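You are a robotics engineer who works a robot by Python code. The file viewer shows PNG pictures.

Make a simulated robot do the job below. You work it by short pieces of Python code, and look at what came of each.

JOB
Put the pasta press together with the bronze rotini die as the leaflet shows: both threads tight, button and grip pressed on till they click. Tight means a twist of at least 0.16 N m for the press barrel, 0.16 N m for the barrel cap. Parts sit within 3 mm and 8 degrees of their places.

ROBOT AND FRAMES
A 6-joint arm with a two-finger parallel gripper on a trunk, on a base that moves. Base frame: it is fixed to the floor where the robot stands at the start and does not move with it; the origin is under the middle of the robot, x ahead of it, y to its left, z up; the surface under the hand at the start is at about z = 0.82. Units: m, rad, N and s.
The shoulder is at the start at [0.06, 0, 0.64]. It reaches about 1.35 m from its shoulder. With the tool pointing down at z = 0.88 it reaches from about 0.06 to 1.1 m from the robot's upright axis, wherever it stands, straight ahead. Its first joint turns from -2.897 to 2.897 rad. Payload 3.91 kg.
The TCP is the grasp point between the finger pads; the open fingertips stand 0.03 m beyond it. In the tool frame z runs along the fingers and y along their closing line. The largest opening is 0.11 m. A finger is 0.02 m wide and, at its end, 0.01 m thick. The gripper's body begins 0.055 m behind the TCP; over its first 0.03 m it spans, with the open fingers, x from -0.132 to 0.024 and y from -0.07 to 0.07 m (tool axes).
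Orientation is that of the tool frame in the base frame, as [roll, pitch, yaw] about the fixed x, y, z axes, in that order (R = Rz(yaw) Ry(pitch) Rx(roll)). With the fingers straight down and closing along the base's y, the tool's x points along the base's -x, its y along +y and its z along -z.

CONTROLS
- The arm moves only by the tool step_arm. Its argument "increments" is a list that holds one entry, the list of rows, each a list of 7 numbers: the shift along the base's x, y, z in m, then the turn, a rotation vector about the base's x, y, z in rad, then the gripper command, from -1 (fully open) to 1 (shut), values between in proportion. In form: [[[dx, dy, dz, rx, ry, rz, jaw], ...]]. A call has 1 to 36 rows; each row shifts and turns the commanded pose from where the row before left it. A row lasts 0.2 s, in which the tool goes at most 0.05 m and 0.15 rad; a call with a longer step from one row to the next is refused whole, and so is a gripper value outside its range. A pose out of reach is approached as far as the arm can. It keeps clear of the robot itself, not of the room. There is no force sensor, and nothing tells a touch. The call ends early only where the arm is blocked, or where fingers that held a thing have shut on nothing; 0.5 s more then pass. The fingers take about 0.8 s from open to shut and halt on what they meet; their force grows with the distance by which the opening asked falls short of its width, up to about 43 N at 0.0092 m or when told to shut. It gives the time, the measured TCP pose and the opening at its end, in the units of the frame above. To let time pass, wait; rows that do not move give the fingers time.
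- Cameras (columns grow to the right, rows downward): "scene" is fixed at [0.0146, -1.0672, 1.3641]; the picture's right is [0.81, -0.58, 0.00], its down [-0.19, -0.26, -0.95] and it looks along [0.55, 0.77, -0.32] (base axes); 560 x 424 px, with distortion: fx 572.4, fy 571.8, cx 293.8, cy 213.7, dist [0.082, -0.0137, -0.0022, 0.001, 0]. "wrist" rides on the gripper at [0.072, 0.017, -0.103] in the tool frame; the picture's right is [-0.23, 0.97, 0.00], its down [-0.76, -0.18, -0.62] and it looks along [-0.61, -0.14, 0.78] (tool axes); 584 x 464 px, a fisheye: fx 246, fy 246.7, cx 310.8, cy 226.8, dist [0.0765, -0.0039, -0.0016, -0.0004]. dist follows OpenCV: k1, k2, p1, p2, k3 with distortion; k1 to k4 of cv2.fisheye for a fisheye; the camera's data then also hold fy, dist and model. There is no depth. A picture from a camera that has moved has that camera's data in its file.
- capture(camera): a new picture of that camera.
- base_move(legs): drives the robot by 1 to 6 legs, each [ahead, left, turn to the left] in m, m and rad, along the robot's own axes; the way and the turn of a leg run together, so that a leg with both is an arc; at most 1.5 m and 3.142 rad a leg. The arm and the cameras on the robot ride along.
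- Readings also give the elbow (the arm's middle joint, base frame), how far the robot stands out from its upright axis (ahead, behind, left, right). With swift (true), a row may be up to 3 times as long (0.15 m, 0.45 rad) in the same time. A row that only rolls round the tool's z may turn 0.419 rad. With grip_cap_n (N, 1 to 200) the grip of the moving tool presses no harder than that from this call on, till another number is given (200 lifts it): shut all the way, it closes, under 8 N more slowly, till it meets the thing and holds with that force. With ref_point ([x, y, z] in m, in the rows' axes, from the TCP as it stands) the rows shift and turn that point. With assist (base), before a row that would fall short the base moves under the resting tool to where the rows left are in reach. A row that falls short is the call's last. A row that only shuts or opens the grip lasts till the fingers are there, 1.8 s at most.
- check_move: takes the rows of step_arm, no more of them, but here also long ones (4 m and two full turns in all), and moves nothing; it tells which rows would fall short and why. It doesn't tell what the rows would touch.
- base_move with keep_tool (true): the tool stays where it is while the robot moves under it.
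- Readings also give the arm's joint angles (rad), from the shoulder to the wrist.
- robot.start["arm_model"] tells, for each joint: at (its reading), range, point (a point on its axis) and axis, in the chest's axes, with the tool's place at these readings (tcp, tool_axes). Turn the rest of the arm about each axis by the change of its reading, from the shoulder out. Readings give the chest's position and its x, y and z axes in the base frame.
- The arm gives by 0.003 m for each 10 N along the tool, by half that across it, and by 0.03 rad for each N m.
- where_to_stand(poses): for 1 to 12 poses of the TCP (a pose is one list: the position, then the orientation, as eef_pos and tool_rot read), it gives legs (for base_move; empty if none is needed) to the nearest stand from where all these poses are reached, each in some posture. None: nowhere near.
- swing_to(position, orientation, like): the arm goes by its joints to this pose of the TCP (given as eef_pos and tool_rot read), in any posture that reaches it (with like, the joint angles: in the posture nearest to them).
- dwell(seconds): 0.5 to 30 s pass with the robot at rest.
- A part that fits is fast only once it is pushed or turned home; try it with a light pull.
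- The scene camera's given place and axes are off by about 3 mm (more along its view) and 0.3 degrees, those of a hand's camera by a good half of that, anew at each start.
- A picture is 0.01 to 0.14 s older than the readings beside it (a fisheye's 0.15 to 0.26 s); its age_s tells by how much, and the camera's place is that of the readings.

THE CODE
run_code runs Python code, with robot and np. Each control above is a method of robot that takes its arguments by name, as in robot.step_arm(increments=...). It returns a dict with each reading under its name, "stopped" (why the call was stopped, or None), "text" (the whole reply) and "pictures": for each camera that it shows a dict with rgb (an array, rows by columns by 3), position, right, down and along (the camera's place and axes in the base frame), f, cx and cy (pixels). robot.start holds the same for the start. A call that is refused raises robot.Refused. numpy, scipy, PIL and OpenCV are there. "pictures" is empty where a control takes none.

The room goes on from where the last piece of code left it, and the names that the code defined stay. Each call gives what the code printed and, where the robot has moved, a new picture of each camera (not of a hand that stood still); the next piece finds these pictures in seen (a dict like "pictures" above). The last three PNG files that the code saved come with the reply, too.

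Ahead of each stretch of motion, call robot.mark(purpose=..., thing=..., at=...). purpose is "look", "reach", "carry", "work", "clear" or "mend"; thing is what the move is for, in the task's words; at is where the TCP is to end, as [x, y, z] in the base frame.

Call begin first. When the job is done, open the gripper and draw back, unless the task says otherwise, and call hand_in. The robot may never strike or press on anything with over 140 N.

Request:
begin()

```text
The code runs in /workdir/runs/start0.
time: 0.0
eef_pos: [0.6098, -0.1672, 1.0886]
tool_rot: [3.141, 0.001, 3.141]
opening: 0.11
joint angles: [0.295, -0.035, 0.0, 1.578, 0.0, 1.595, -0.295]
elbow: [0.0814, -0.0072, 1.2352]
robot x, y, heading: [-0.0016, -0.0, 0.002]
stands out: [0.744, 0.305, 0.305, 0.305]
chest position: [0.062, -0.0004, 0.6389]
chest axes: [[1.0, 0.0, -0.0028], [0.0, 1.0, 0.0006], [0.0028, -0.0006, 1.0]]
at 0 s; pictures: scene, wrist
```

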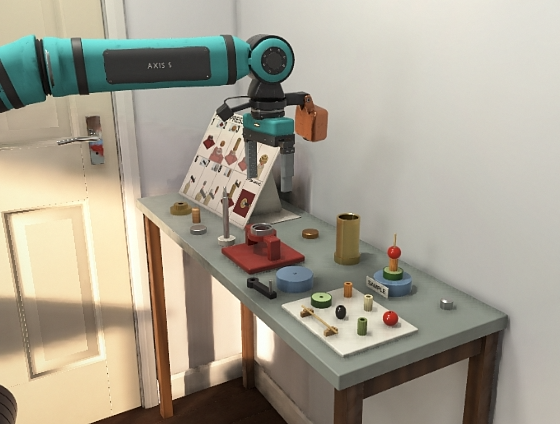

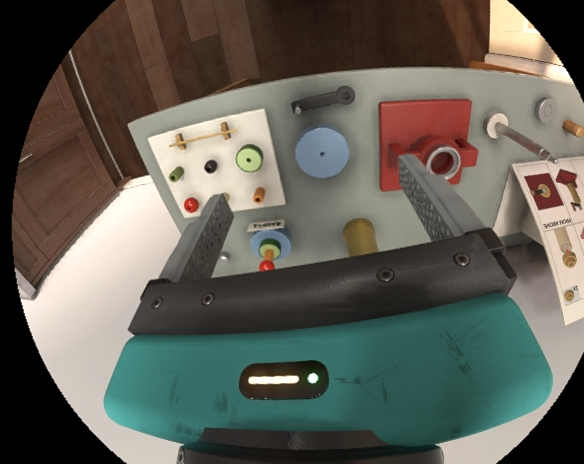

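```python
from PIL import Image
import cv2
print(robot.start.keys())
for k,v in robot.start.items():
    if k!='pictures': print(k,v)
for c,p in robot.start['pictures'].items():
    print(c,{k:v for k,v in p.items() if k!='rgb'})
S=robot.start['pictures']['scene']; W=robot.start['pictures']['wrist']
def crop(p,box,s,name):
    im=Image.fromarray(p['rgb'] if isinstance(p,dict) else p).crop(box)
    im=im.resize((int(im.width*s),int(im.height*s)),Image.BICUBIC); im.save(name)
crop(S,(160,90,330,290),6,'a.png')
crop(S,(220,190,480,370),5,'b.png')
crop(W,(280,60,584,340),4,'c.png')
```

```text
dict_keys(['stopped', 'text', 'time', 'eef_pos', 'tool_rot', 'opening', 'joint angles', 'elbow', 'robot x, y, heading', 'stands out', 'chest position', 'chest axes', 'pictures', 'arm_model'])
stopped None
text time: 0.0
eef_pos: [0.6098, -0.1672, 1.0886]
tool_rot: [3.141, 0.001, 3.141]
opening: 0.11
joint angles: [0.295, -0.035, 0.0, 1.578, 0.0, 1.595, -0.295]
elbow: [0.0814, -0.0072, 1.2352]
robot x, y, heading: [-0.0016, -0.0, 0.002]
stands out: [0.744, 0.305, 0.305, 0.305]
chest position: [0.062, -0.0004, 0.6389]
chest axes: [[1.0, 0.0, -0.0028], [0.0, 1.0, 0.0006], [0.0028, -0.0006, 1.0]]
time 0.0
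eef_pos [0.6098, -0.1672, 1.0886]
tool_rot [3.141, 0.001, 3.141]
opening 0.11
joint angles [0.295, -0.035, 0.0, 1.578, 0.0, 1.595, -0.295]
elbow [0.0814, -0.0072, 1.2352]
robot x, y, heading [-0.0016, -0.0, 0.002]
stands out [0.744, 0.305, 0.305, 0.305]
chest position [0.062, -0.0004, 0.6389]
chest axes [[1.0, 0.0, -0.0028], [0.0, 1.0, 0.0006], [0.0028, -0.0006, 1.0]]
arm_model {'at': [0.29479, -0.03543, 0.0, 1.5783, -0.00052, 1.59575, -0.29496], 'range': [[-2.86234, 2.86234], [-1.46608, 2.05949], [0.0, 0.0], [0.03491, 2.56563], [-2.86234, 2.86234], [-2.00713, 2.00713], [-3.00197, 3.00197]], 'point': [[-0.0014, 0.0003, -0.1493], [-0.0018, 0.0004, 0.0007], [-0.0083, 0.0023, 0.1784], [0.0207, -0.0067, 0.5948], [0.1868, -0.0571, 0.6464], [0.5427, -0.1651, 0.6578], [0.5431, -0.1653, 0.5878]], 'axis': [[0.0028, -0.0006, -1.0], [0.2905, 0.9569, 0.0003], [0.0, 0.0, 0.0], [0.2905, 0.9569, 0.0003], [0.9564, -0.2904, 0.0307], [0.2905, 0.9569, -0.0003], [0.0054, -0.0019, -1.0]], 'slides': [False, False, False, False, False, False, False], 'tcp': [0.5438, -0.1655, 0.4528], 'tool_axes': [[-1.0, -0.0003, -0.0054], [-0.0002, 1.0, -0.0019], [0.0054, -0.0019, -1.0]]}
scene {'position': array([ 0.0146, -1.0672,  1.3641]), 'right': array([ 0.8112, -0.5847,  0.    ]), 'down': array([-0.1878, -0.2606, -0.947 ]), 'along': array([ 0.5538,  0.7682, -0.3212]), 'f': 572.4, 'cx': 293.8, 'cy': 213.7, 'fy': 571.8, 'dist': array([ 0.082 , -0.0137, -0.0022,  0.001 ,  0.    ]), 'model': 'radial', 'age_s': 0.094}
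wrist {'position': array([ 0.5375, -0.1487,  1.1913]), 'right': array([ 0.2272,  0.9739, -0.0011]), 'down': array([ 0.7627, -0.1772,  0.622 ]), 'along': array([ 0.6055, -0.1421, -0.783 ]), 'f': 246.0, 'cx': 310.8, 'cy': 226.8, 'fy': 246.7, 'dist': array([ 0.0765, -0.0039, -0.0016, -0.0004]), 'model': 'fisheye', 'age_s': 0.197}
at 0 s; pictures: a.png, b.png, c.png
```

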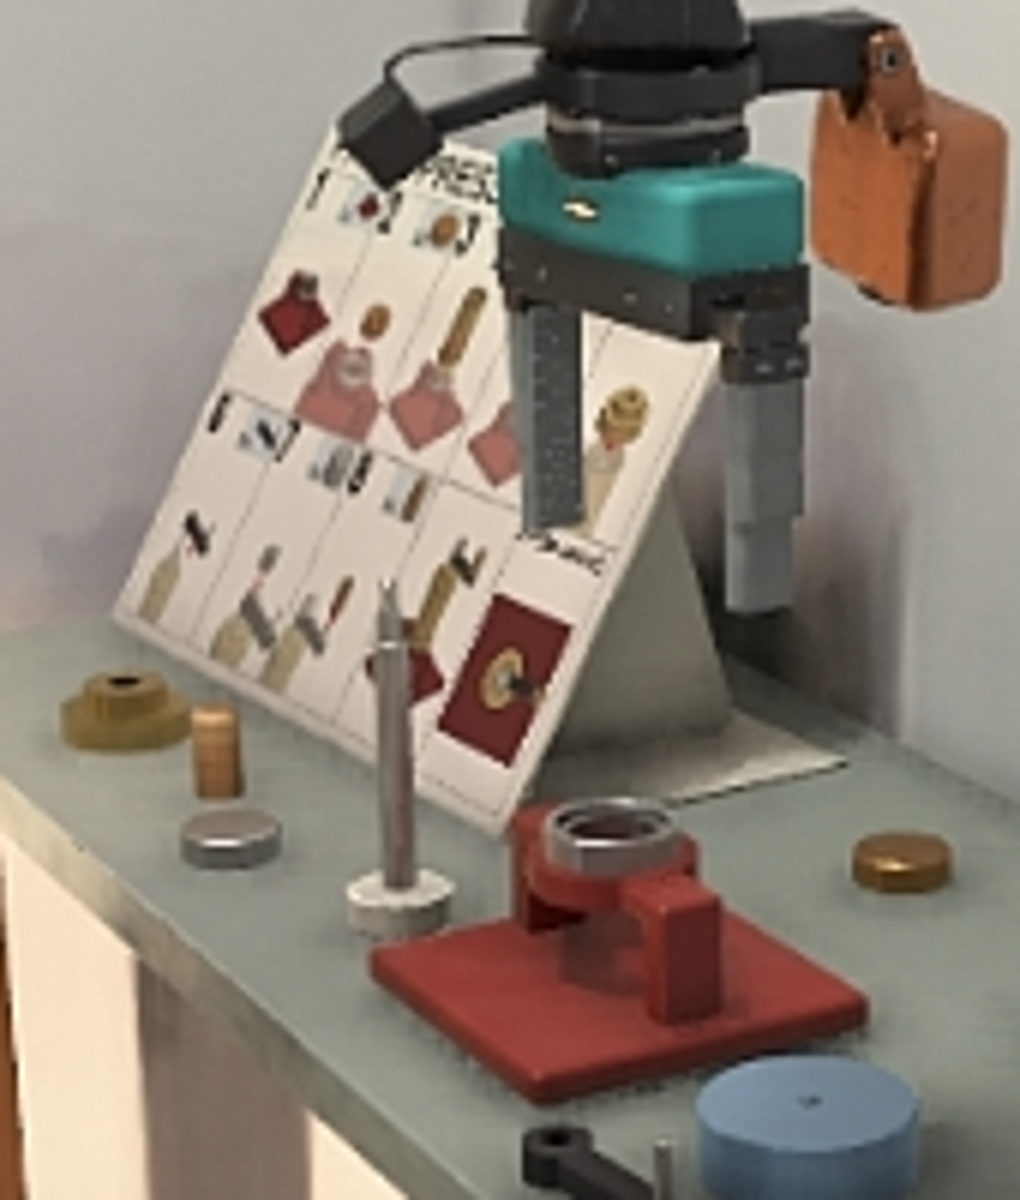

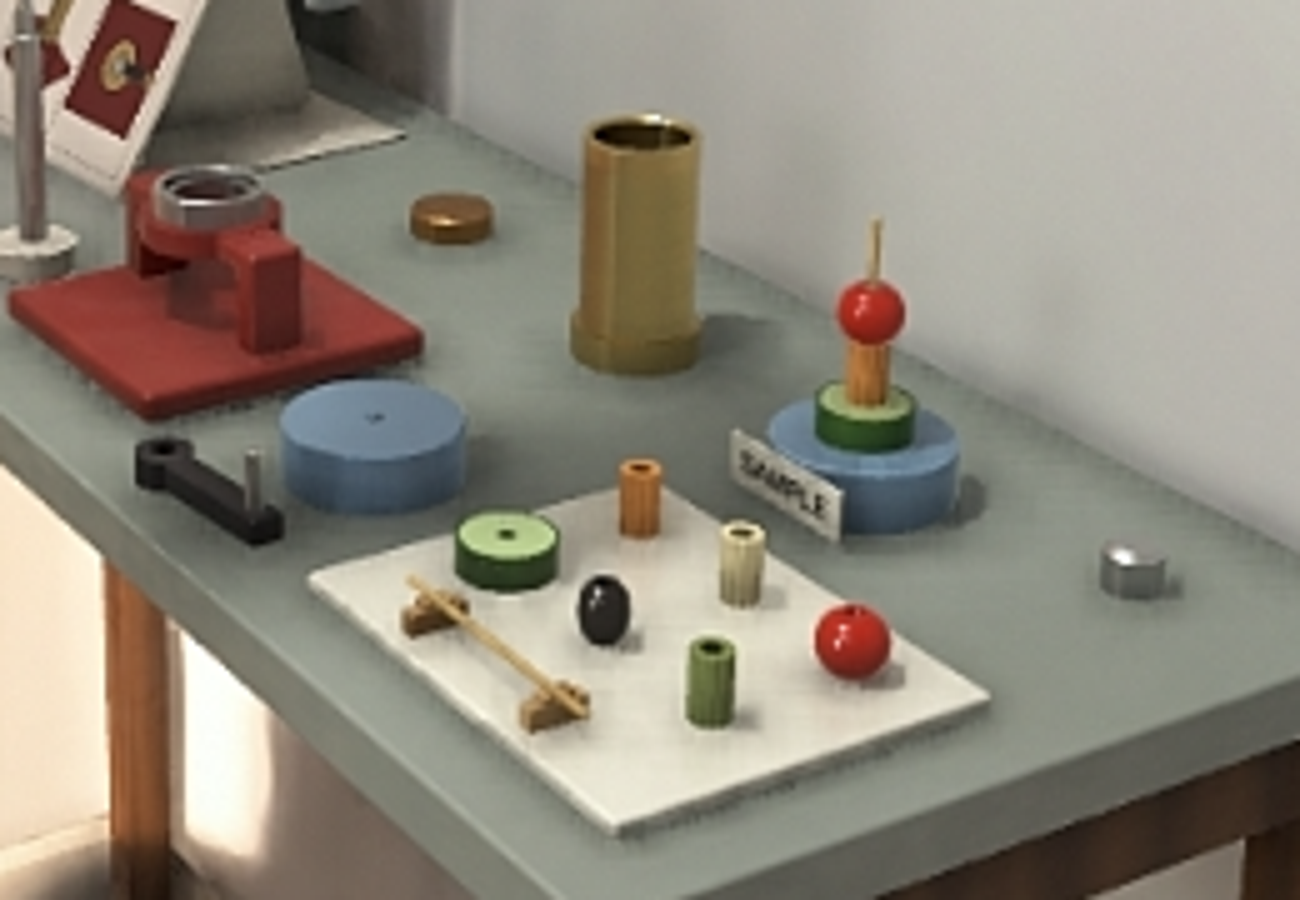

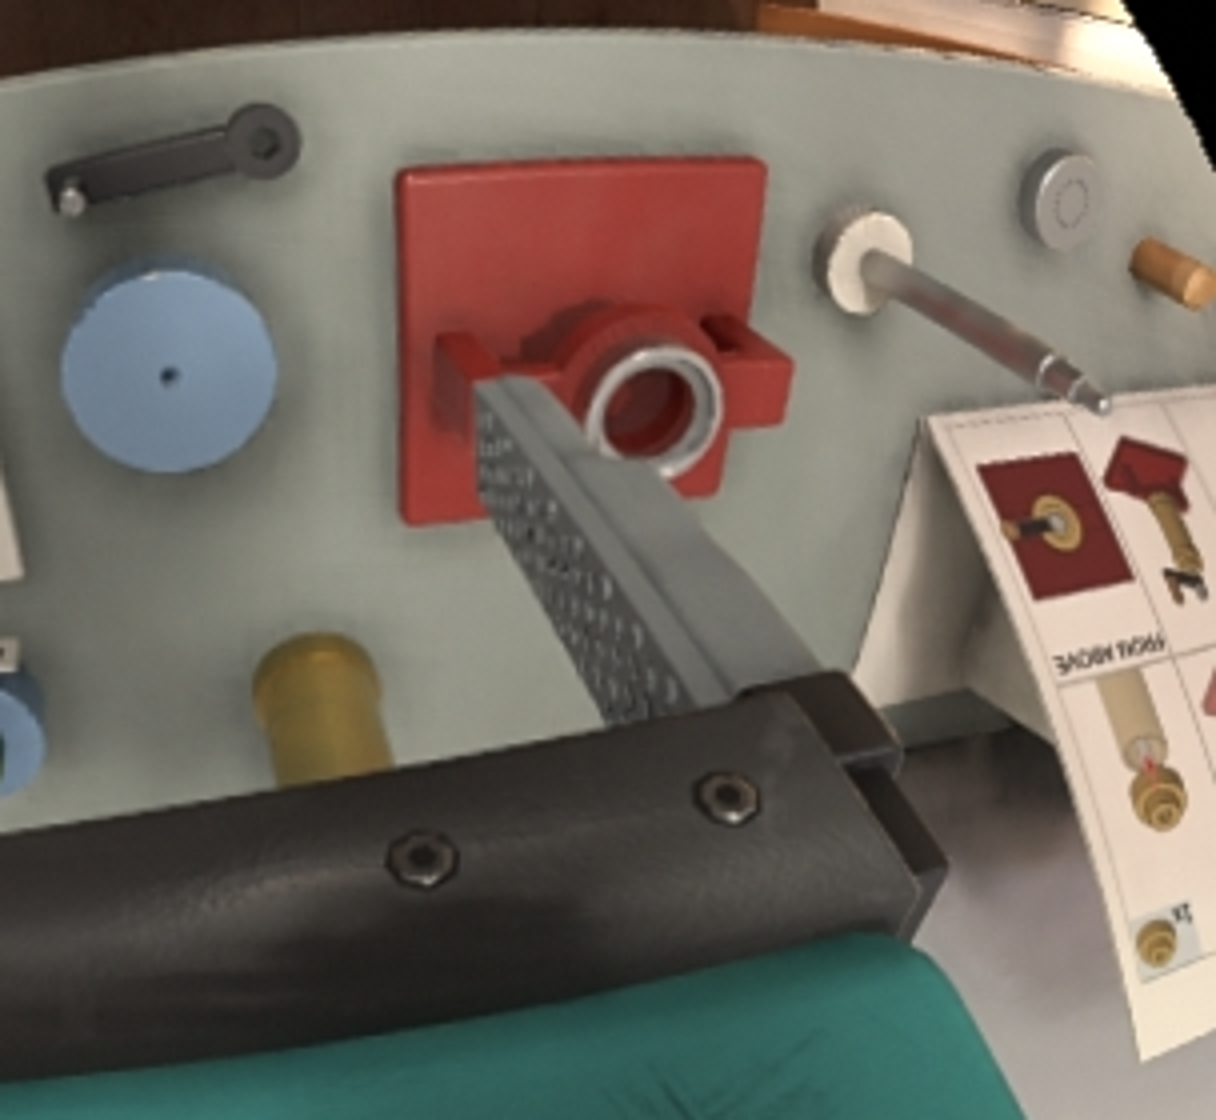

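```python
from scipy.spatial.transform import Rotation as Rot
from scipy.optimize import least_squares
np.set_printoptions(precision=4,suppress=True,linewidth=150)
def camR(p):
    M=np.array([p['right'],p['down'],p['along']]).T
    U,_,Vt=np.linalg.svd(M); return U@Vt
def K(p): return np.array([[p['f'],0,p['cx']],[0,p['fy'],p['cy']],[0,0,1]])
def rays(p,uv):
    uv=np.array(uv,float).reshape(-1,2)
    if p['model']=='fisheye':
        x=(uv[:,0]-p['cx'])/p['f']; y=(uv[:,1]-p['cy'])/p['fy']
        td=np.hypot(x,y); t=td.copy(); k=p['dist']
        for i in range(20):
            t2=t*t
            f=t*(1+k[0]*t2+k[1]*t2**2+k[2]*t2**3+k[3]*t2**4)-td
            df=1+3*k[0]*t2+5*k[1]*t2**2+7*k[2]*t2**3+9*k[3]*t2**4
            t-=f/df
        s=np.sin(t)/np.maximum(td,1e-12)
        d=np.c_[x*s,y*s,np.cos(t)]
    else:
        n=cv2.undistortPoints(uv.reshape(-1,1,2),K(p),np.array(p['dist'])).reshape(-1,2)
        d=np.c_[n,np.ones(len(n))]; d/=np.linalg.norm(d,axis=1)[:,None]
    return d@camR(p).T
def proj(p,X):
    X=np.array(X,float).reshape(-1,3)
    c=(X-p['position'])@camR(p)
    if p['model']=='fisheye':
        r=np.hypot(c[:,0],c[:,1]); t=np.arctan2(r,c[:,2]); k=p['dist']; t2=t*t
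        td=t*(1+k[0]*t2+k[1]*t2**2+k[2]*t2**3+k[3]*t2**4)
        s=td/np.maximum(r,1e-12)
        return np.c_[p['f']*c[:,0]*s+p['cx'],p['fy']*c[:,1]*s+p['cy']]
    x=c[:,0]/c[:,2]; y=c[:,1]/c[:,2]; k1,k2,p1,p2,k3=p['dist']; r2=x*x+y*y
    q=1+k1*r2+k2*r2**2+k3*r2**3
    xd=x*q+2*p1*x*y+p2*(r2+2*x*x); yd=y*q+p1*(r2+2*y*y)+2*p2*x*y
    return np.c_[p['f']*xd+p['cx'],p['fy']*yd+p['cy']]
def onz(p,uv,z):
    d=rays(p,uv); o=np.array(p['position'])
    return (o+d*((z-o[2])/d[:,2])[:,None]).squeeze()
def tri(obs):
    A=np.zeros((3,3)); b=np.zeros(3)
    for p,uv in obs:
        d=rays(p,uv)[0]; M=np.eye(3)-np.outer(d,d); A+=M; b+=M@p['position']
    X=np.linalg.solve(A,b)
    return X,[ (proj(p,X)[0]-uv).round(1) for p,uv in obs]
def A_(x,y): return np.array([160+x/6-.5,90+y/6-.5])
def B_(x,y): return np.array([220+x/5-.5,190+y/5-.5])
def C_(x,y): return np.array([280+x/4-.5,60+y/4-.5])
for n,a,c in [('ring top',A_(612,820),C_(655,412)),('rod top',A_(388,580),C_(1103,405)),('piston top',A_(401,888),C_(872,262)),
  ('steel die',A_(232,828),C_(1068,202)),('grip top',A_(215,710),C_(1200,288)),('blue',B_(374,416),C_(169,375)),('hub',B_(164,447),C_(265,142)),('pin top',B_(253,452),C_(72,203)),
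  ('base corner',A_(540,1080),C_(400,172)),('base c2',A_(372,955),C_(765,160)),('base c3',A_(866,1000),C_(404,524)),('leaflet c',A_(505,832),C_(922,418))]:
    print(n,*tri([(S,a),(W,c)]))
for n,a,z in [('die top',A_(902,850),0.832),('barrel bottom',B_(636,350),0.82),('button',B_(1134,582),.82),('cap',A_(126,728),.82),('leaf left',A_(113,618),.82),('tablec',(337,378),.82),('tablec',(508,316),.82),('tablec',(137,199),.82)]:
    print(n,onz(S,a,z))
```

```text
ring top [ 0.6895 -0.0045  0.9075] [array([ 0.7, -0.2]), array([ 0.4, -1.1])]
rod top [0.6674 0.1223 0.9781] [array([1.6, 0.1]), array([ 1.9, -2.6])]
piston top [0.6706 0.1297 0.8409] [array([1.3, 0. ]), array([ 1. , -1.6])]
steel die [0.6508 0.245  0.8368] [array([1.5, 0.4]), array([ 1.5, -1.6])]
grip top [0.6827 0.3193 0.8654] [array([1.8, 0.6]), array([ 2.1, -1.8])]
blue [ 0.6692 -0.1632  0.8531] [array([ 0.6, -0.3]), array([ 0.2, -1. ])]
hub [ 0.596  -0.1134  0.8395] [array([ 1.2, -0.2]), array([ 0.6, -1.8])]
pin top [ 0.5979 -0.1801  0.8626] [array([ 1.3, -0.3]), array([ 0.5, -2.1])]
base corner [ 0.6153 -0.0689  0.8399] [array([ 0.7, -0.1]), array([ 0.4, -1.1])]
base c2 [0.6265 0.0762 0.8385] [array([1.1, 0.1]), array([ 0.9, -1.5])]
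base c3 [ 0.7566 -0.0811  0.8419] [array([ 0.8, -0.5]), array([ 0.3, -1.3])]
leaflet c [0.749  0.1748 0.8363] [array([ 1.3, -0.2]), array([ 0.9, -1.7])]
die top [0.882  0.0633 0.832 ]
barrel bottom [ 0.8556 -0.1169  0.82  ]
button [ 0.8637 -0.4093  0.82  ]
cap [0.6927 0.4538 0.82  ]
leaf left [0.7701 0.6345 0.82  ]
tablec [ 0.5302 -0.4698  0.82  ]
tablec [ 0.9275 -0.5036  0.82  ]
tablec [0.6326 0.6432 0.82  ]
at 0 s; pictures: none, as the robot has not moved
```

```python
TR,e=tri([(S,A_(718,343)),(W,C_(1142,1060))]); print(TR,e)
BR,e=tri([(S,A_(505,832)),(W,C_(922,418))]); print(BR)
BL=onz(S,A_(111,617),BR[2]); print(BL, np.linalg.norm(BL-BR), np.linalg.norm(TR-BR))
def rect(p,O,U,V,w,h,interp=cv2.INTER_CUBIC):
    a,b=np.meshgrid((np.arange(w)+.5)/w,(np.arange(h)+.5)/h)
    X=O+a.reshape(-1,1)*U+b.reshape(-1,1)*V
    uv=proj(p,X).reshape(h,w,2).astype(np.float32)
    return cv2.remap(p['rgb'],uv[...,0],uv[...,1],interp)
U=BR-BL;V=BR-TR;O=TR-U
Image.fromarray(rect(S,O,U,V,1260,840,cv2.INTER_LANCZOS4)).save('a.png')
Image.fromarray(rect(W,O,U,V,1260,840,cv2.INTER_LANCZOS4)).save('b.png')
crop(S,(0,0,560,424),2.5,'c.png')
```

```text
[0.807  0.0926 1.0882] [array([ 0.3, -9.6]), array([-10. , -16.2])]
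[0.749  0.1748 0.8363]
[0.7474 0.5859 0.8363] 0.411038979092828 0.27122960174976957
at 0 s; pictures: a.png, b.png, c.png
```

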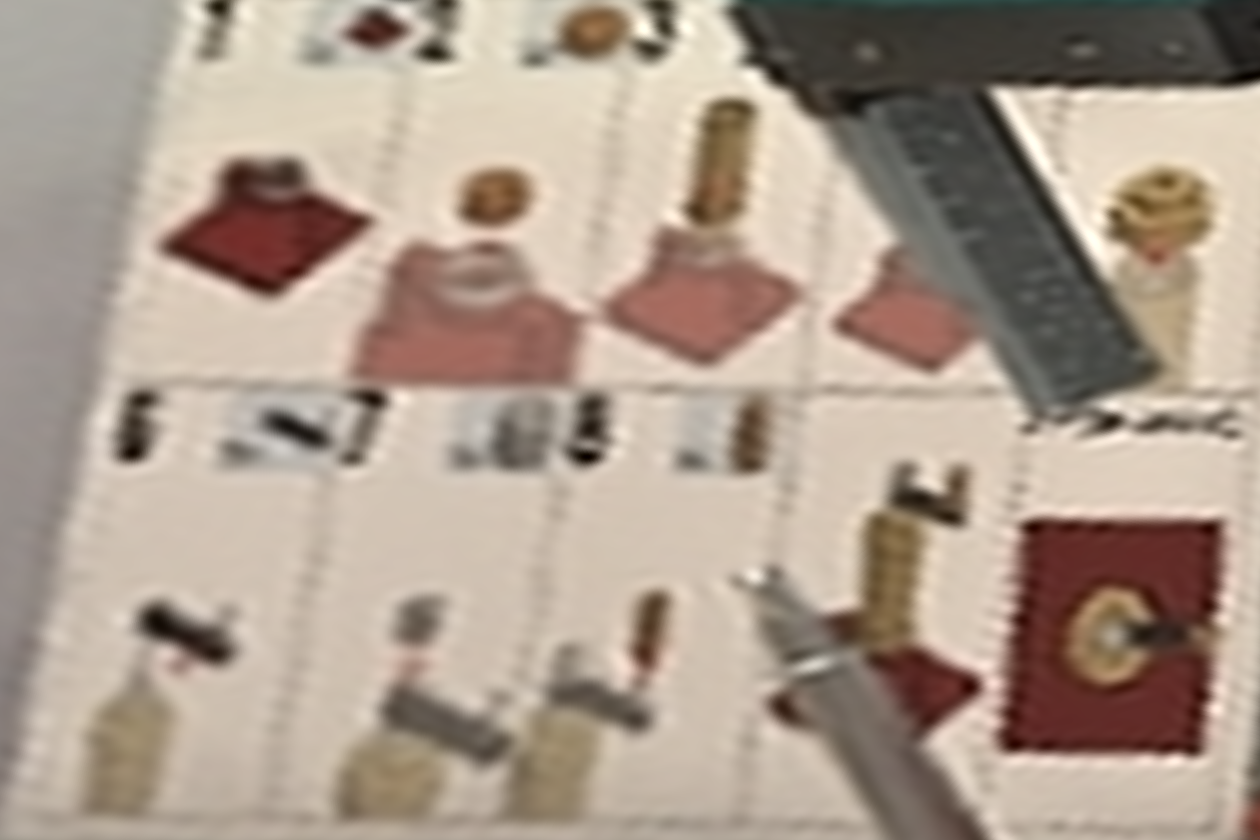

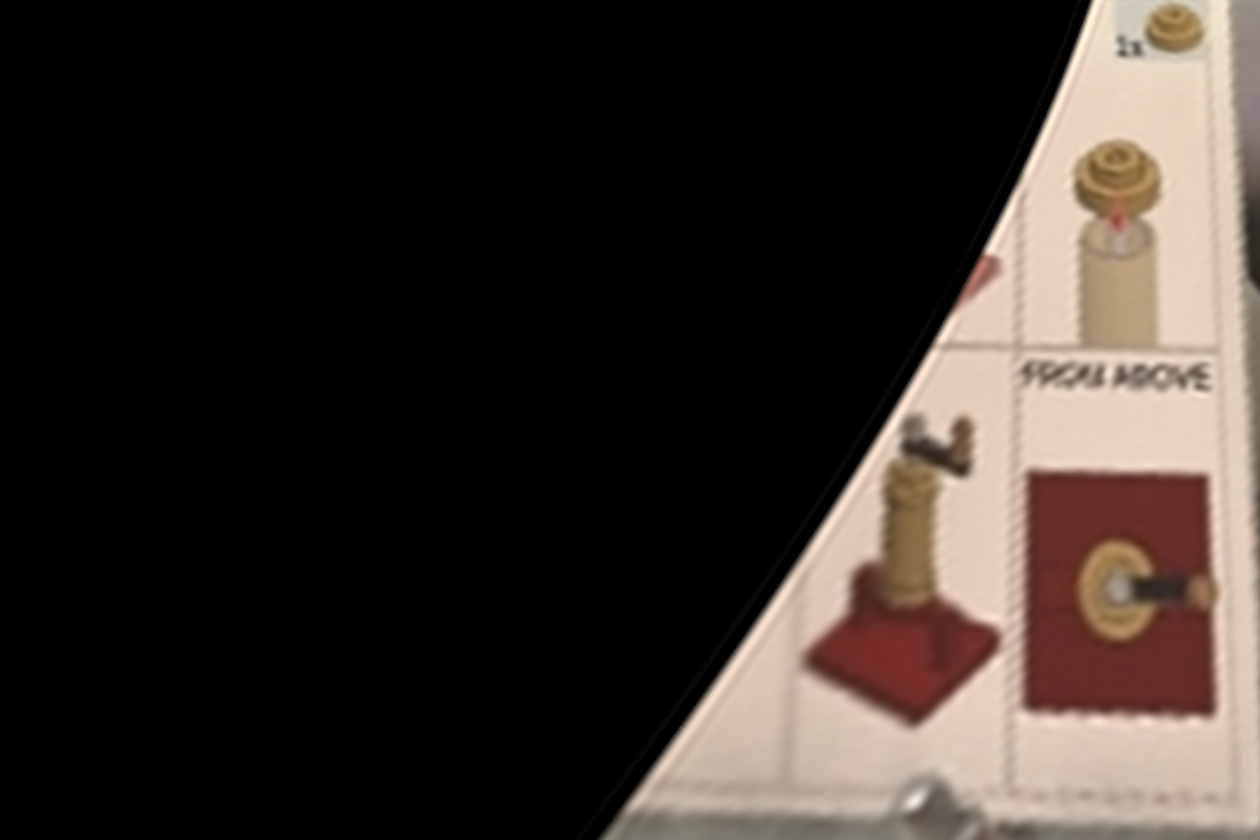

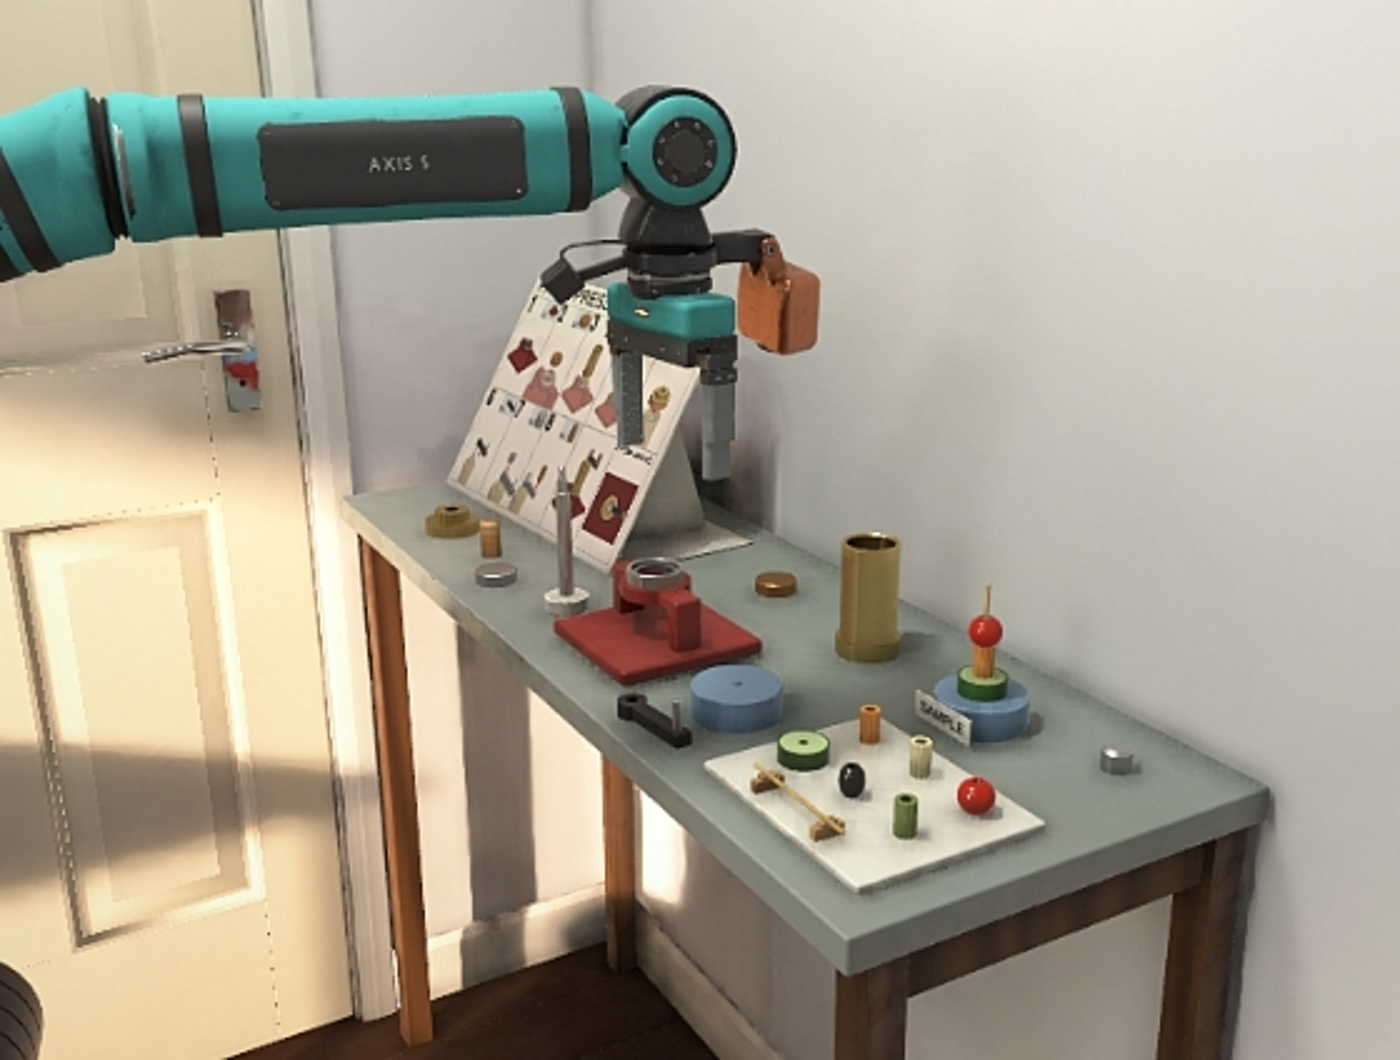

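```python
import pickle,time
R0=np.diag([-1.,1,-1])
def Rpsi(psi): return Rot.from_euler('z',psi).as_matrix()@R0
def Rof(r): return Rot.from_euler('xyz',r['tool_rot']).as_matrix()
cmd={'p':np.array(robot.start['eef_pos'],float),'psi':0.0,'jaw':-1.0}
LOG=[dict(r=robot.start,W=W,S=S)]
def jaw_of(w): return float(np.clip(1-2*w/0.11,-1,1))
def report(r):
    R=Rof(r); 
    psi=np.arctan2(-R[1,0],-R[0,0])
    print('t',r['time'],'pos',r['eef_pos'],'err mm',((np.array(r['eef_pos'])-cmd['p'])*1e3).round(1),'psi %.2f (cmd %.2f)'%(np.degrees(psi),np.degrees(cmd['psi'])),'zaxis',R[:2,2].round(4),'open',r['opening'],'q7',r['joint angles'][6],'stopped',r['stopped'])
def snap(r=None):
    w=robot.capture(camera='wrist'); s=robot.capture(camera='scene')
    rr=w if 'eef_pos' in w else r
    LOG.append(dict(r=rr,W=w['pictures']['wrist'],S=s['pictures']['scene'],cmd=dict(cmd)))
    print('LOG',len(LOG)-1); 
    if rr is not None: report(rr)
    return LOG[-1]
def plan(wps,v=0.035,w=0.14,nmin=2,smooth=0.012,ease=True):
    # wps: list of (x,y,z,psi_deg,width or None); returns rows with eased ends and rounded corners
    P=[np.r_[cmd['p'],cmd['psi'],cmd['jaw']]]
    for q in wps:
        P.append(np.r_[q[:3],np.radians(q[3]),P[-1][4] if (len(q)<5 or q[4] is None) else jaw_of(q[4])])
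    P=np.array(P,float); D=np.diff(P,axis=0)
    T=np.maximum(np.maximum(np.linalg.norm(D[:,:3],axis=1)/v,abs(D[:,3])/w),1e-3)
    t=np.r_[0,np.cumsum(T)]; tt=np.linspace(0,t[-1],801)
    Q=np.array([np.interp(tt,t,P[:,i]) for i in range(5)]).T
    h=int(min(smooth/v/t[-1]*800,200))
    if h>0 and len(wps)>1:
        E=np.r_[2*Q[0]-Q[h:0:-1],Q,2*Q[-1]-Q[-2:-h-2:-1]]
        Q=np.array([np.convolve(E[:,i],np.ones(2*h+1)/(2*h+1),'valid') for i in range(5)]).T
    n=max(nmin,int(np.ceil(t[-1]+(1.5 if ease else 0))))
    while True:
        sp=np.ones(n)
        if ease and n>=4: sp[0]=.45; sp[1]=.9; sp[-1]=.35; sp[-2]=.8
        elif ease and n==3: sp[0]=.6; sp[-1]=.5
        if sp.max()/sp.sum()*t[-1]<=1.02: break
        n+=1
    s=np.r_[0,np.cumsum(sp)]/sp.sum()*t[-1]
    Z=np.array([np.interp(s,tt,Q[:,i]) for i in range(5)]).T; d=np.diff(Z,axis=0)
    return [[*map(float,d[i,:3]),0.,0.,float(d[i,3]),float(np.clip(Z[i+1,4],-1,1))] for i in range(n)]
def run(rows,**kw):
    for i in range(0,len(rows),36):
        ch=rows[i:i+36]
        r=robot.step_arm(increments=[ch],**kw)
        a=np.array(ch); cmd['p']=cmd['p']+a[:,:3].sum(0); cmd['psi']+=a[:,5].sum(); cmd['jaw']=a[-1,6]
        report(r)
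        if r['stopped']: print(r['text']); break
    return r
def go(wps,v=0.035,w=0.14,nmin=2,smooth=0.012,**kw): return run(plan(wps,v,w,nmin,smooth),**kw)
robot.mark(purpose='reach',thing='bronze rotini die',at=[0.872,0.05,0.86])
r=go([(0.72,-0.07,1.01,-60,0.085)])
print(r['text'])
L=snap(r)
crop(L['W'],(0,0,584,464),2.4,'a.png'); crop(L['S'],(160,90,400,300),5,'b.png')
```

```text
t 3.1 pos [0.72, -0.0707, 1.0114] err mm [ 0.  -0.7  1.4] psi -59.97 (cmd -60.00) zaxis [-0.0061 -0.0047] open 0.0859 q7 0.941 stopped None
time: 3.1
eef_pos: [0.72, -0.0707, 1.0114]
tool_rot: [-3.134, 0.001, 2.095]
opening: 0.0859
joint angles: [0.105, 0.11, 0.0, 1.555, -0.002, 1.478, 0.941]
elbow: [0.1696, -0.0094, 1.223]
joints allow a turn about the tool's z of: [1.92, -3.84]
robot x, y, heading: [-0.0016, -0.0, 0.002]
stands out: [0.826, 0.305, 0.305, 0.305]
chest position: [0.0624, -0.0002, 0.6389]
chest axes: [[1.0, 0.0, -0.0034], [0.0, 1.0, 0.0003], [0.0034, -0.0003, 1.0]]
LOG 1
t 3.1 pos [0.72, -0.0707, 1.0114] err mm [ 0.  -0.7  1.4] psi -59.97 (cmd -60.00) zaxis [-0.0061 -0.0047] open 0.0859 q7 0.941 stopped None
at 3 s; pictures: scene, wrist, a.png, b.png
```

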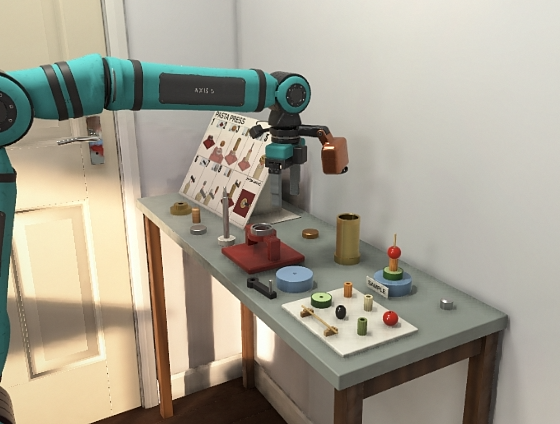

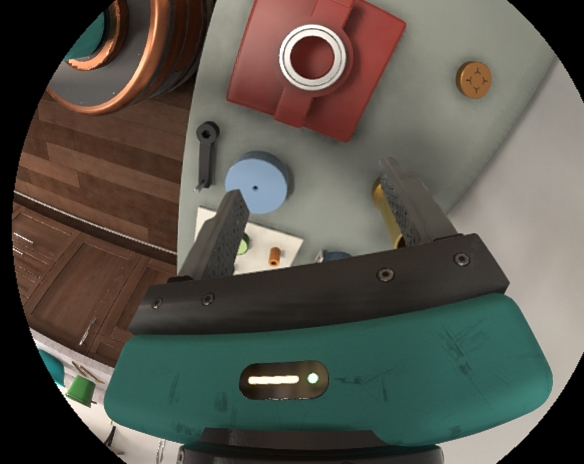

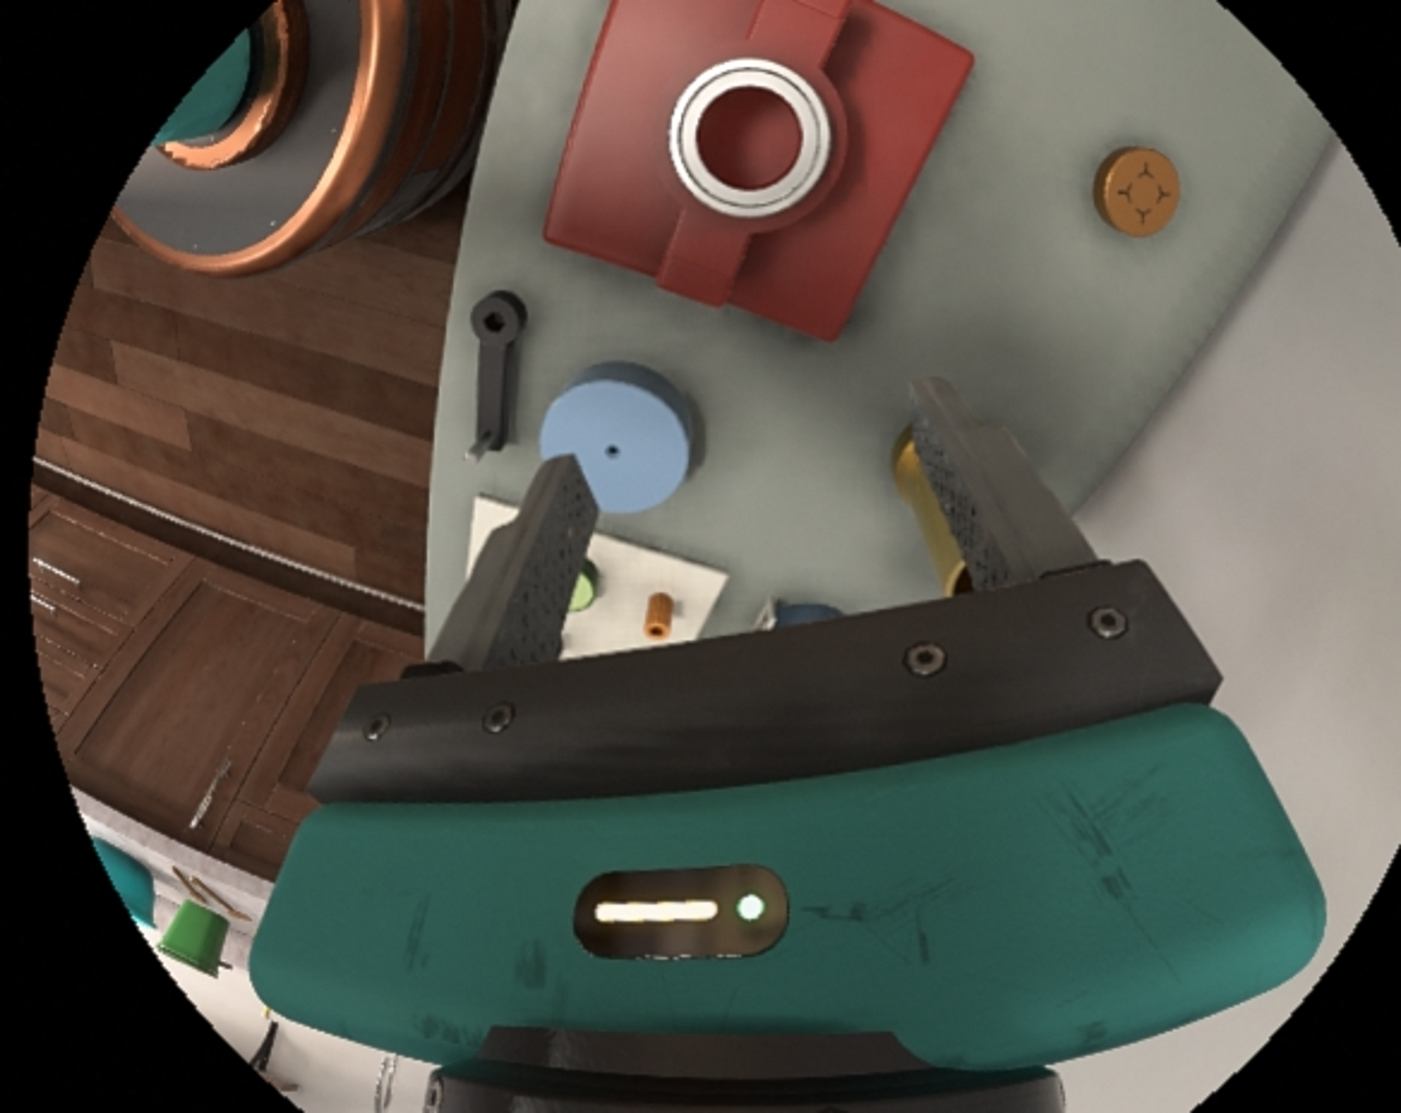

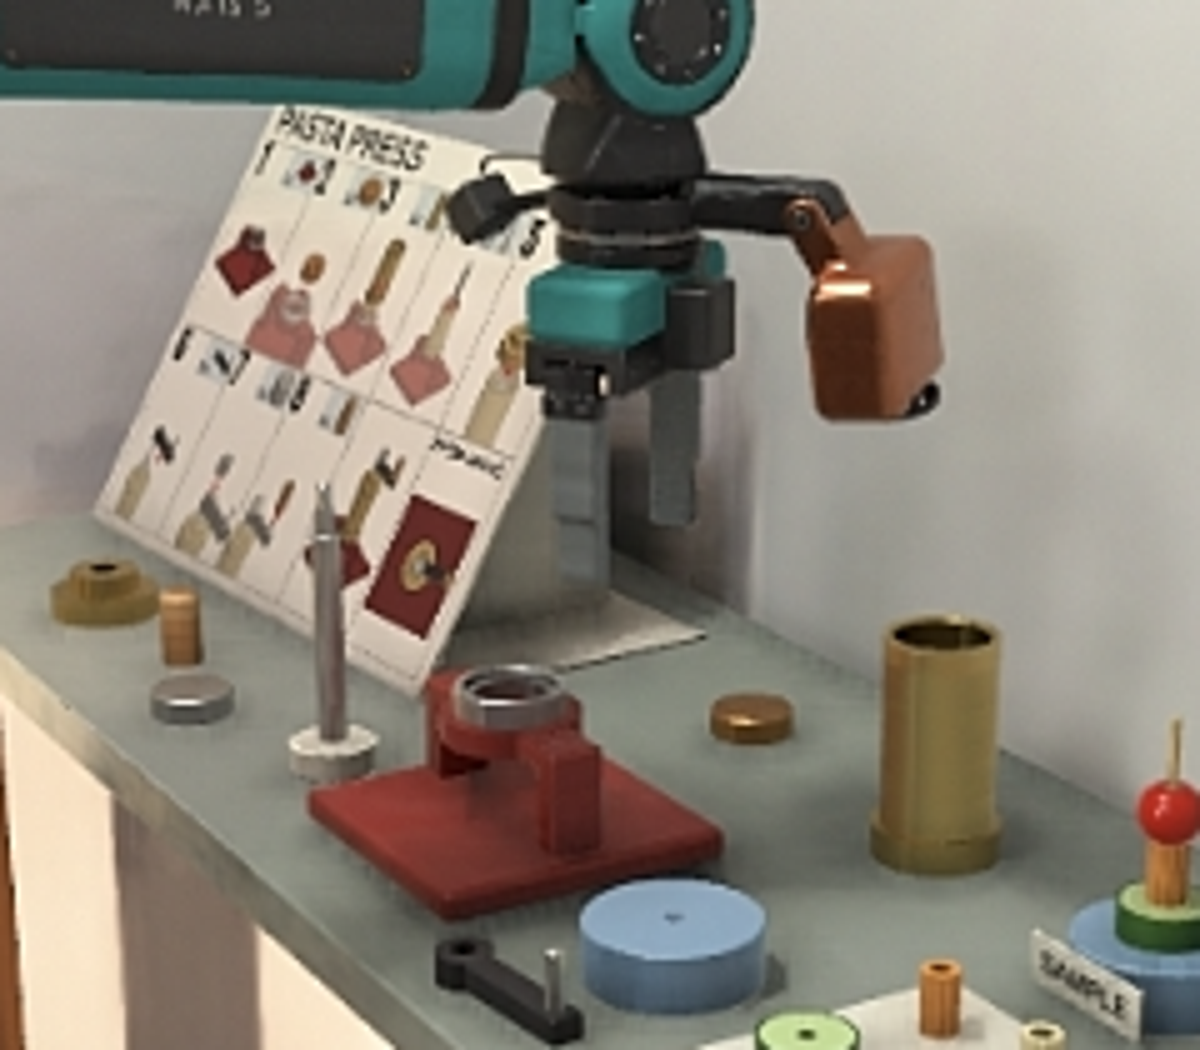

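```python
from PIL import ImageDraw
def zoom(p,c,half,s,name=None,over=(),gain=1.0,pts=()):
    hx,hy=(half,half) if np.isscalar(half) else half
    x0,y0=int(round(c[0]-hx)),int(round(c[1]-hy))
    rgb=p['rgb'] if gain==1 else (255*(p['rgb']/255.)**(1/gain)).astype(np.uint8)
    im=Image.fromarray(rgb).crop((x0,y0,x0+2*hx,y0+2*hy)).resize((2*hx*s,2*hy*s),Image.BICUBIC)
    d=ImageDraw.Draw(im); st=5 if s>=10 else (10 if s>=5 else 20)
    for x in range((x0//st+1)*st,x0+2*hx,st):
        X=(x-x0+.5)*s; d.line([X,0,X,7],fill=(0,255,255)); d.text((X+2,6),str(x),fill=(0,255,255))
    for y in range((y0//st+1)*st,y0+2*hy,st):
        Y=(y-y0+.5)*s; d.line([0,Y,7,Y],fill=(0,255,255)); d.text((8,Y-5),str(y),fill=(0,255,255))
    cols=[(0,255,0),(255,0,255),(0,128,255),(255,255,0),(255,0,0),(0,255,255)]
    for i,X in enumerate(over):
        for u,v in proj(p,X):
            a,b=(u-x0+.5)*s,(v-y0+.5)*s; d.ellipse([a-1.2,b-1.2,a+1.2,b+1.2],fill=cols[i%6])
    for u,v in pts:
        a,b=(u-x0+.5)*s,(v-y0+.5)*s; d.ellipse([a-1.2,b-1.2,a+1.2,b+1.2],fill=(255,0,0))
    d.text((im.width-130,im.height-12),'x0 %d y0 %d s %d'%(x0,y0,s),fill=(255,255,0))
    if name: im.save(name)
    return im
def side(ims,name):
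    o=Image.new('RGB',(sum(i.width for i in ims),max(i.height for i in ims))); x=0
    for i in ims: o.paste(i,(x,0)); x+=i.width
    o.save(name)
def circ(c,r,n=48,a0=0,a1=360):
    a=np.radians(np.linspace(a0,a1,n,endpoint=False)); return np.c_[c[0]+r*np.cos(a),c[1]+r*np.sin(a),np.full(n,c[2])]
W1=LOG[1]['W'];S1=LOG[1]['S']
print({k:v for k,v in W1.items() if k!='rgb'})
for l in LOG:
    R=Rof(l['r']); print(R.T@(l['W']['position']-l['r']['eef_pos']), (R.T@camR(l['W'])).T)
side([zoom(W1,(313,57),45,8),zoom(W,(440,163),45,8)],'a.png')
side([zoom(W1,(474,80),25,14),zoom(W1,(208,132),25,14,gain=2)],'b.png')
side([zoom(S1,(262,232),20,18),zoom(S1,(310,233),20,18)],'c.png')
```

```text
{'position': array([0.6988, 0.0023, 1.1157]), 'right': array([ 0.9567,  0.2909, -0.0045]), 'down': array([ 0.2301, -0.7472,  0.6235]), 'along': array([ 0.178 , -0.5976, -0.7818]), 'f': 246.0, 'cx': 310.8, 'cy': 226.8, 'fy': 246.7, 'dist': array([ 0.0765, -0.0039, -0.0016, -0.0004]), 'model': 'fisheye', 'age_s': 0.168}
[ 0.0722  0.0185 -0.1028] [[-0.2266  0.974   0.0019]
 [-0.7634 -0.1764 -0.6213]
 [-0.6048 -0.1422  0.7835]]
[ 0.0737  0.0174 -0.1045] [[-0.227   0.9739 -0.0027]
 [-0.7627 -0.1795 -0.6214]
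 [-0.6057 -0.1391  0.7835]]
at 3 s; pictures: a.png, b.png, c.png
```

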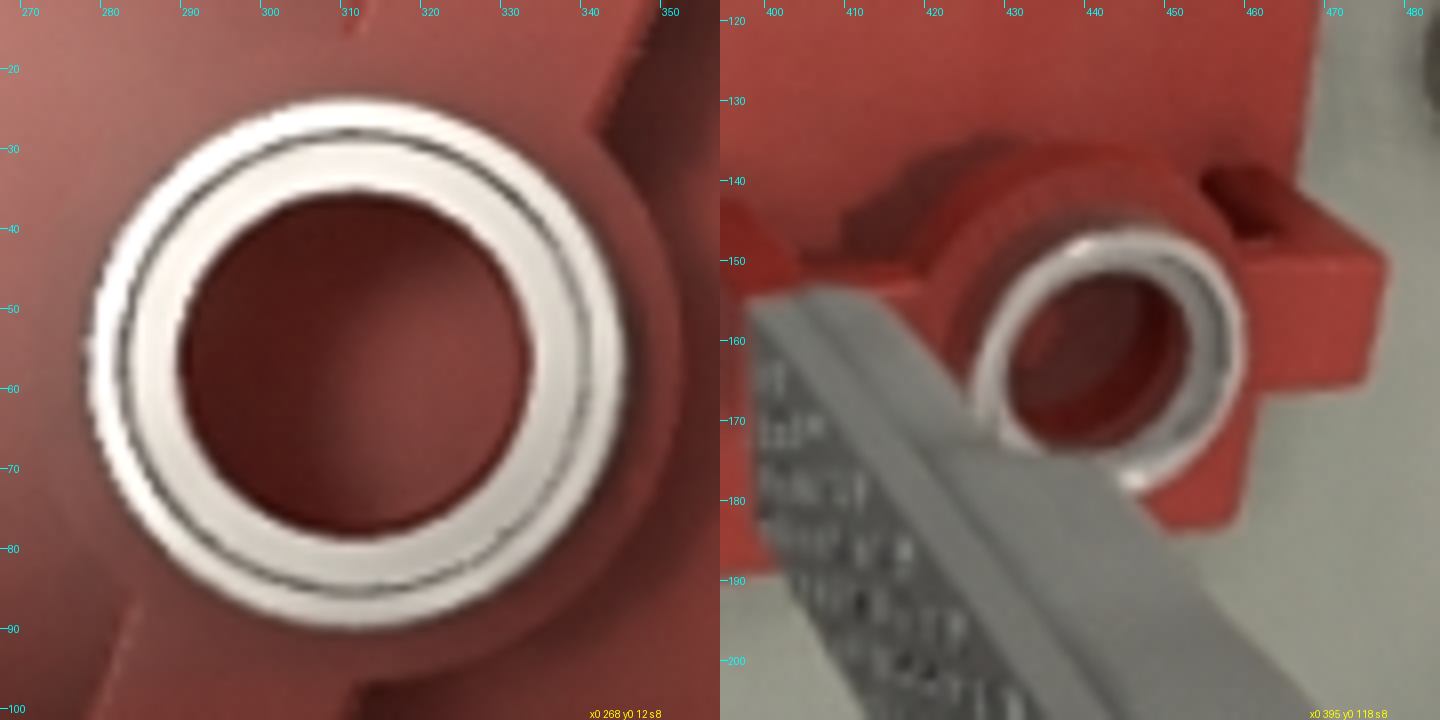

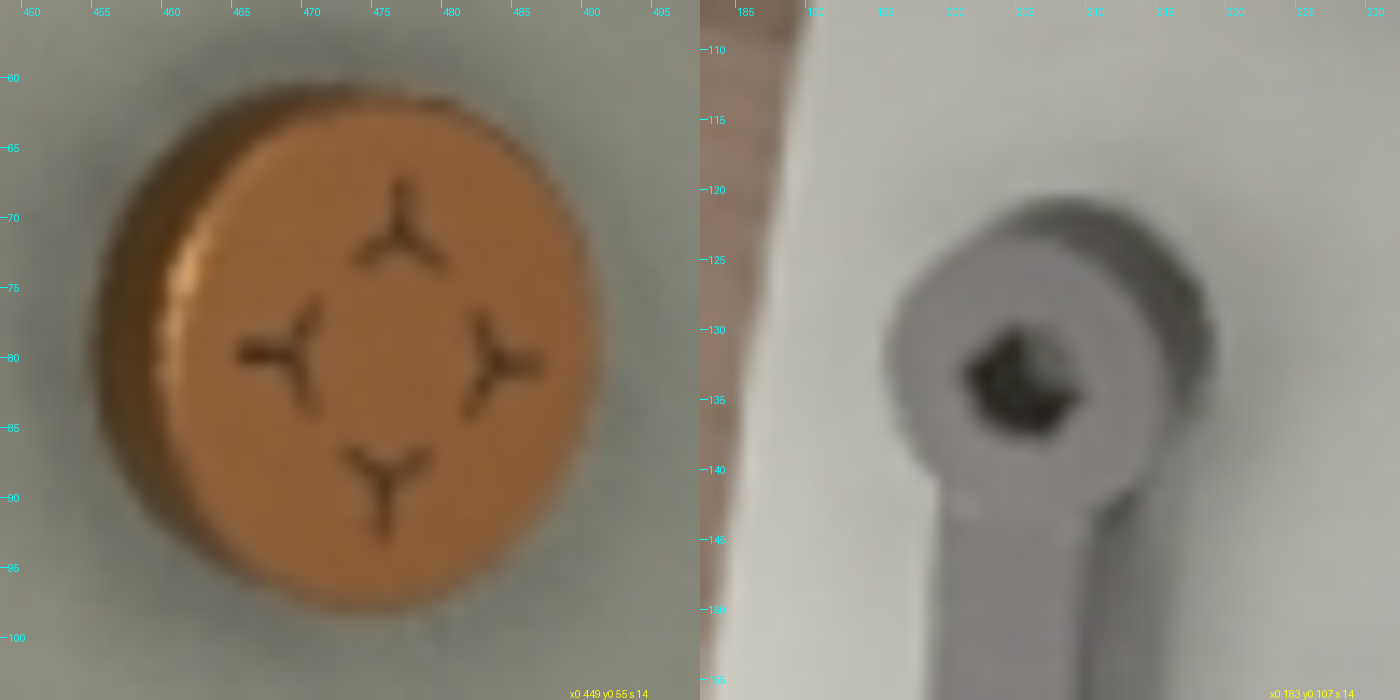

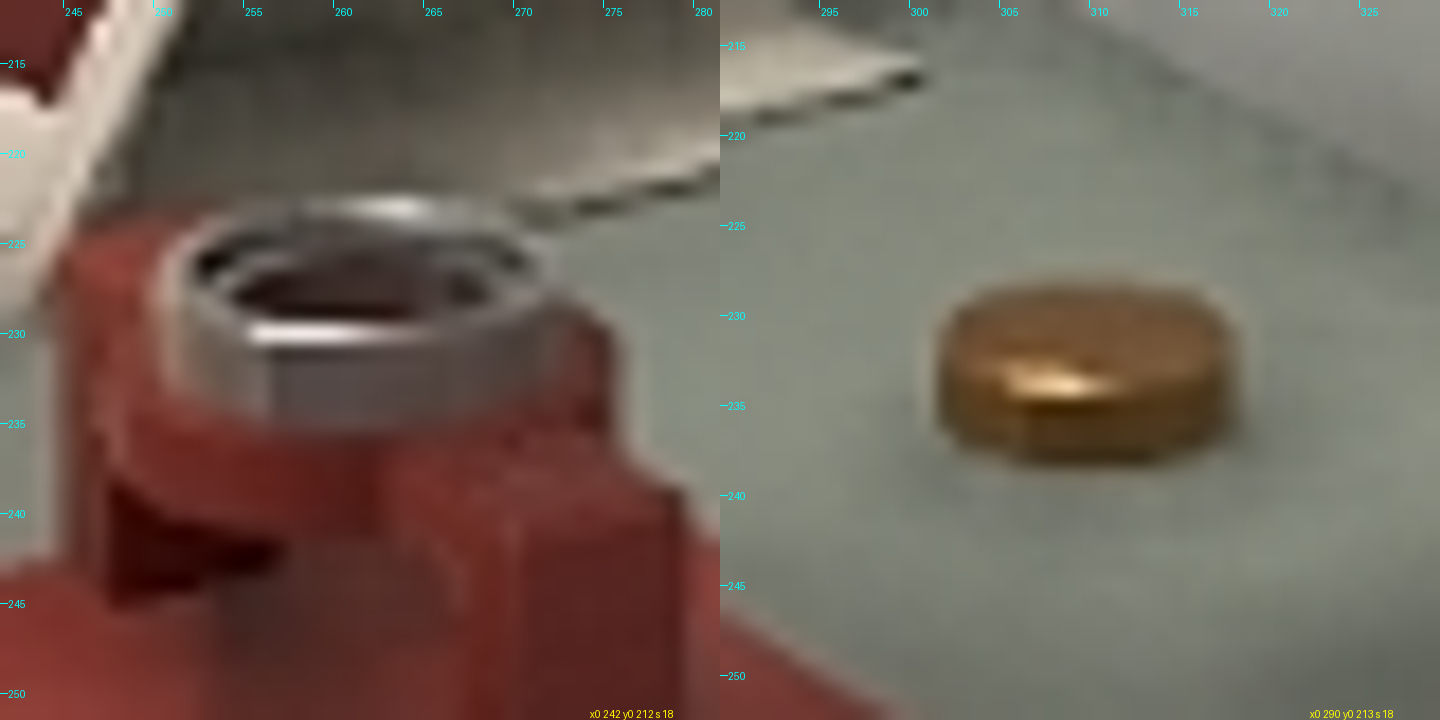

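```python
print('die',tri([(W1,(476.5,80)),(S1,(309.7,231.2))]))
print('ring',tri([(W1,(311.8,56.8)),(S1,(261.5,226.4))]), tri([(W1,(311.8,56.8)),(W,(443,162.7))]))
print('blue',tri([(W1,(255,187.6)),(W,C_(169,375))]))
print('hub',tri([(W1,(205.5,133.6)),(W,C_(265,142))]))
for uv in [(500,140),(540,75),(450,208),(470,186)]: print('back edge',onz(W1,uv,0.826))
for uv in [(177,250),(185,130),(213,5)]: print('front edge',onz(W1,uv,0.826))
print(onz(S1,(301,217),.826), onz(S1,(508,316),.826))
d=onz(W1,[(476,61.5),(475,98.3)],0.838); print(np.linalg.norm(d[0]-d[1]))
for a in [[(278.3,56.5),(345.5,56.5)],[(282.2,56.5),(341.3,56.5)],[(289.5,56.5),(334,56.5)]]:
    d=onz(W1,a,0.905); print(np.linalg.norm(d[0]-d[1]),d.mean(0))
def top(p,c,half,z,n=700,gain=1):
    # top-down view: up = +x, left = +y
    im=rect(p,np.array([c[0]+half,c[1]+half,z]),np.array([0,-2*half,0]),np.array([-2*half,0,0]),n,n)
    if gain!=1: im=(255*(im/255.)**(1/gain)).astype(np.uint8)
    return Image.fromarray(im)
side([top(W1,(0.8,0),0.25,0.826),top(W,(0.8,0),0.25,0.826)],'a.png')
side([top(W1,(0.596,-0.14),0.05,0.838,gain=2),top(W,(0.596,-0.14),0.05,0.838,gain=2)],'b.png')
```

```text
die (array([0.8767, 0.0518, 0.8383]), [array([-2. , -2.4]), array([ 1.2, -0.6])])
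ring (array([0.6962, 0.0027, 0.903 ]), [array([-2.8, -3.2]), array([ 1.4, -0. ])]) (array([0.6988, 0.0011, 0.8942]), [array([-0.2, -0.3]), array([-0.1,  0.1])])
blue (array([ 0.6739, -0.1643,  0.8452]), [array([-0.1, -0.1]), array([-0.1,  0.1])])
hub (array([ 0.5994, -0.1138,  0.8327]), [array([0.1, 0.1]), array([ 0.1, -0.1])])
back edge [0.9693 0.0033 0.826 ]
back edge [0.9772 0.1107 0.826 ]
back edge [ 0.9587 -0.1208  0.826 ]
back edge [ 0.9674 -0.0762  0.826 ]
front edge [ 0.5515 -0.3402  0.826 ]
front edge [ 0.5689 -0.1174  0.826 ]
front edge [0.5827 0.0315 0.826 ]
[0.9418 0.1836 0.826 ] [ 0.9174 -0.5098  0.826 ]
0.04311589921289644
0.051837366465535675 [0.6988 0.0018 0.905 ]
0.04555261750686893 [0.6988 0.0016 0.905 ]
0.03425873277646703 [0.6988 0.0015 0.905 ]
at 3 s; pictures: a.png, b.png
```

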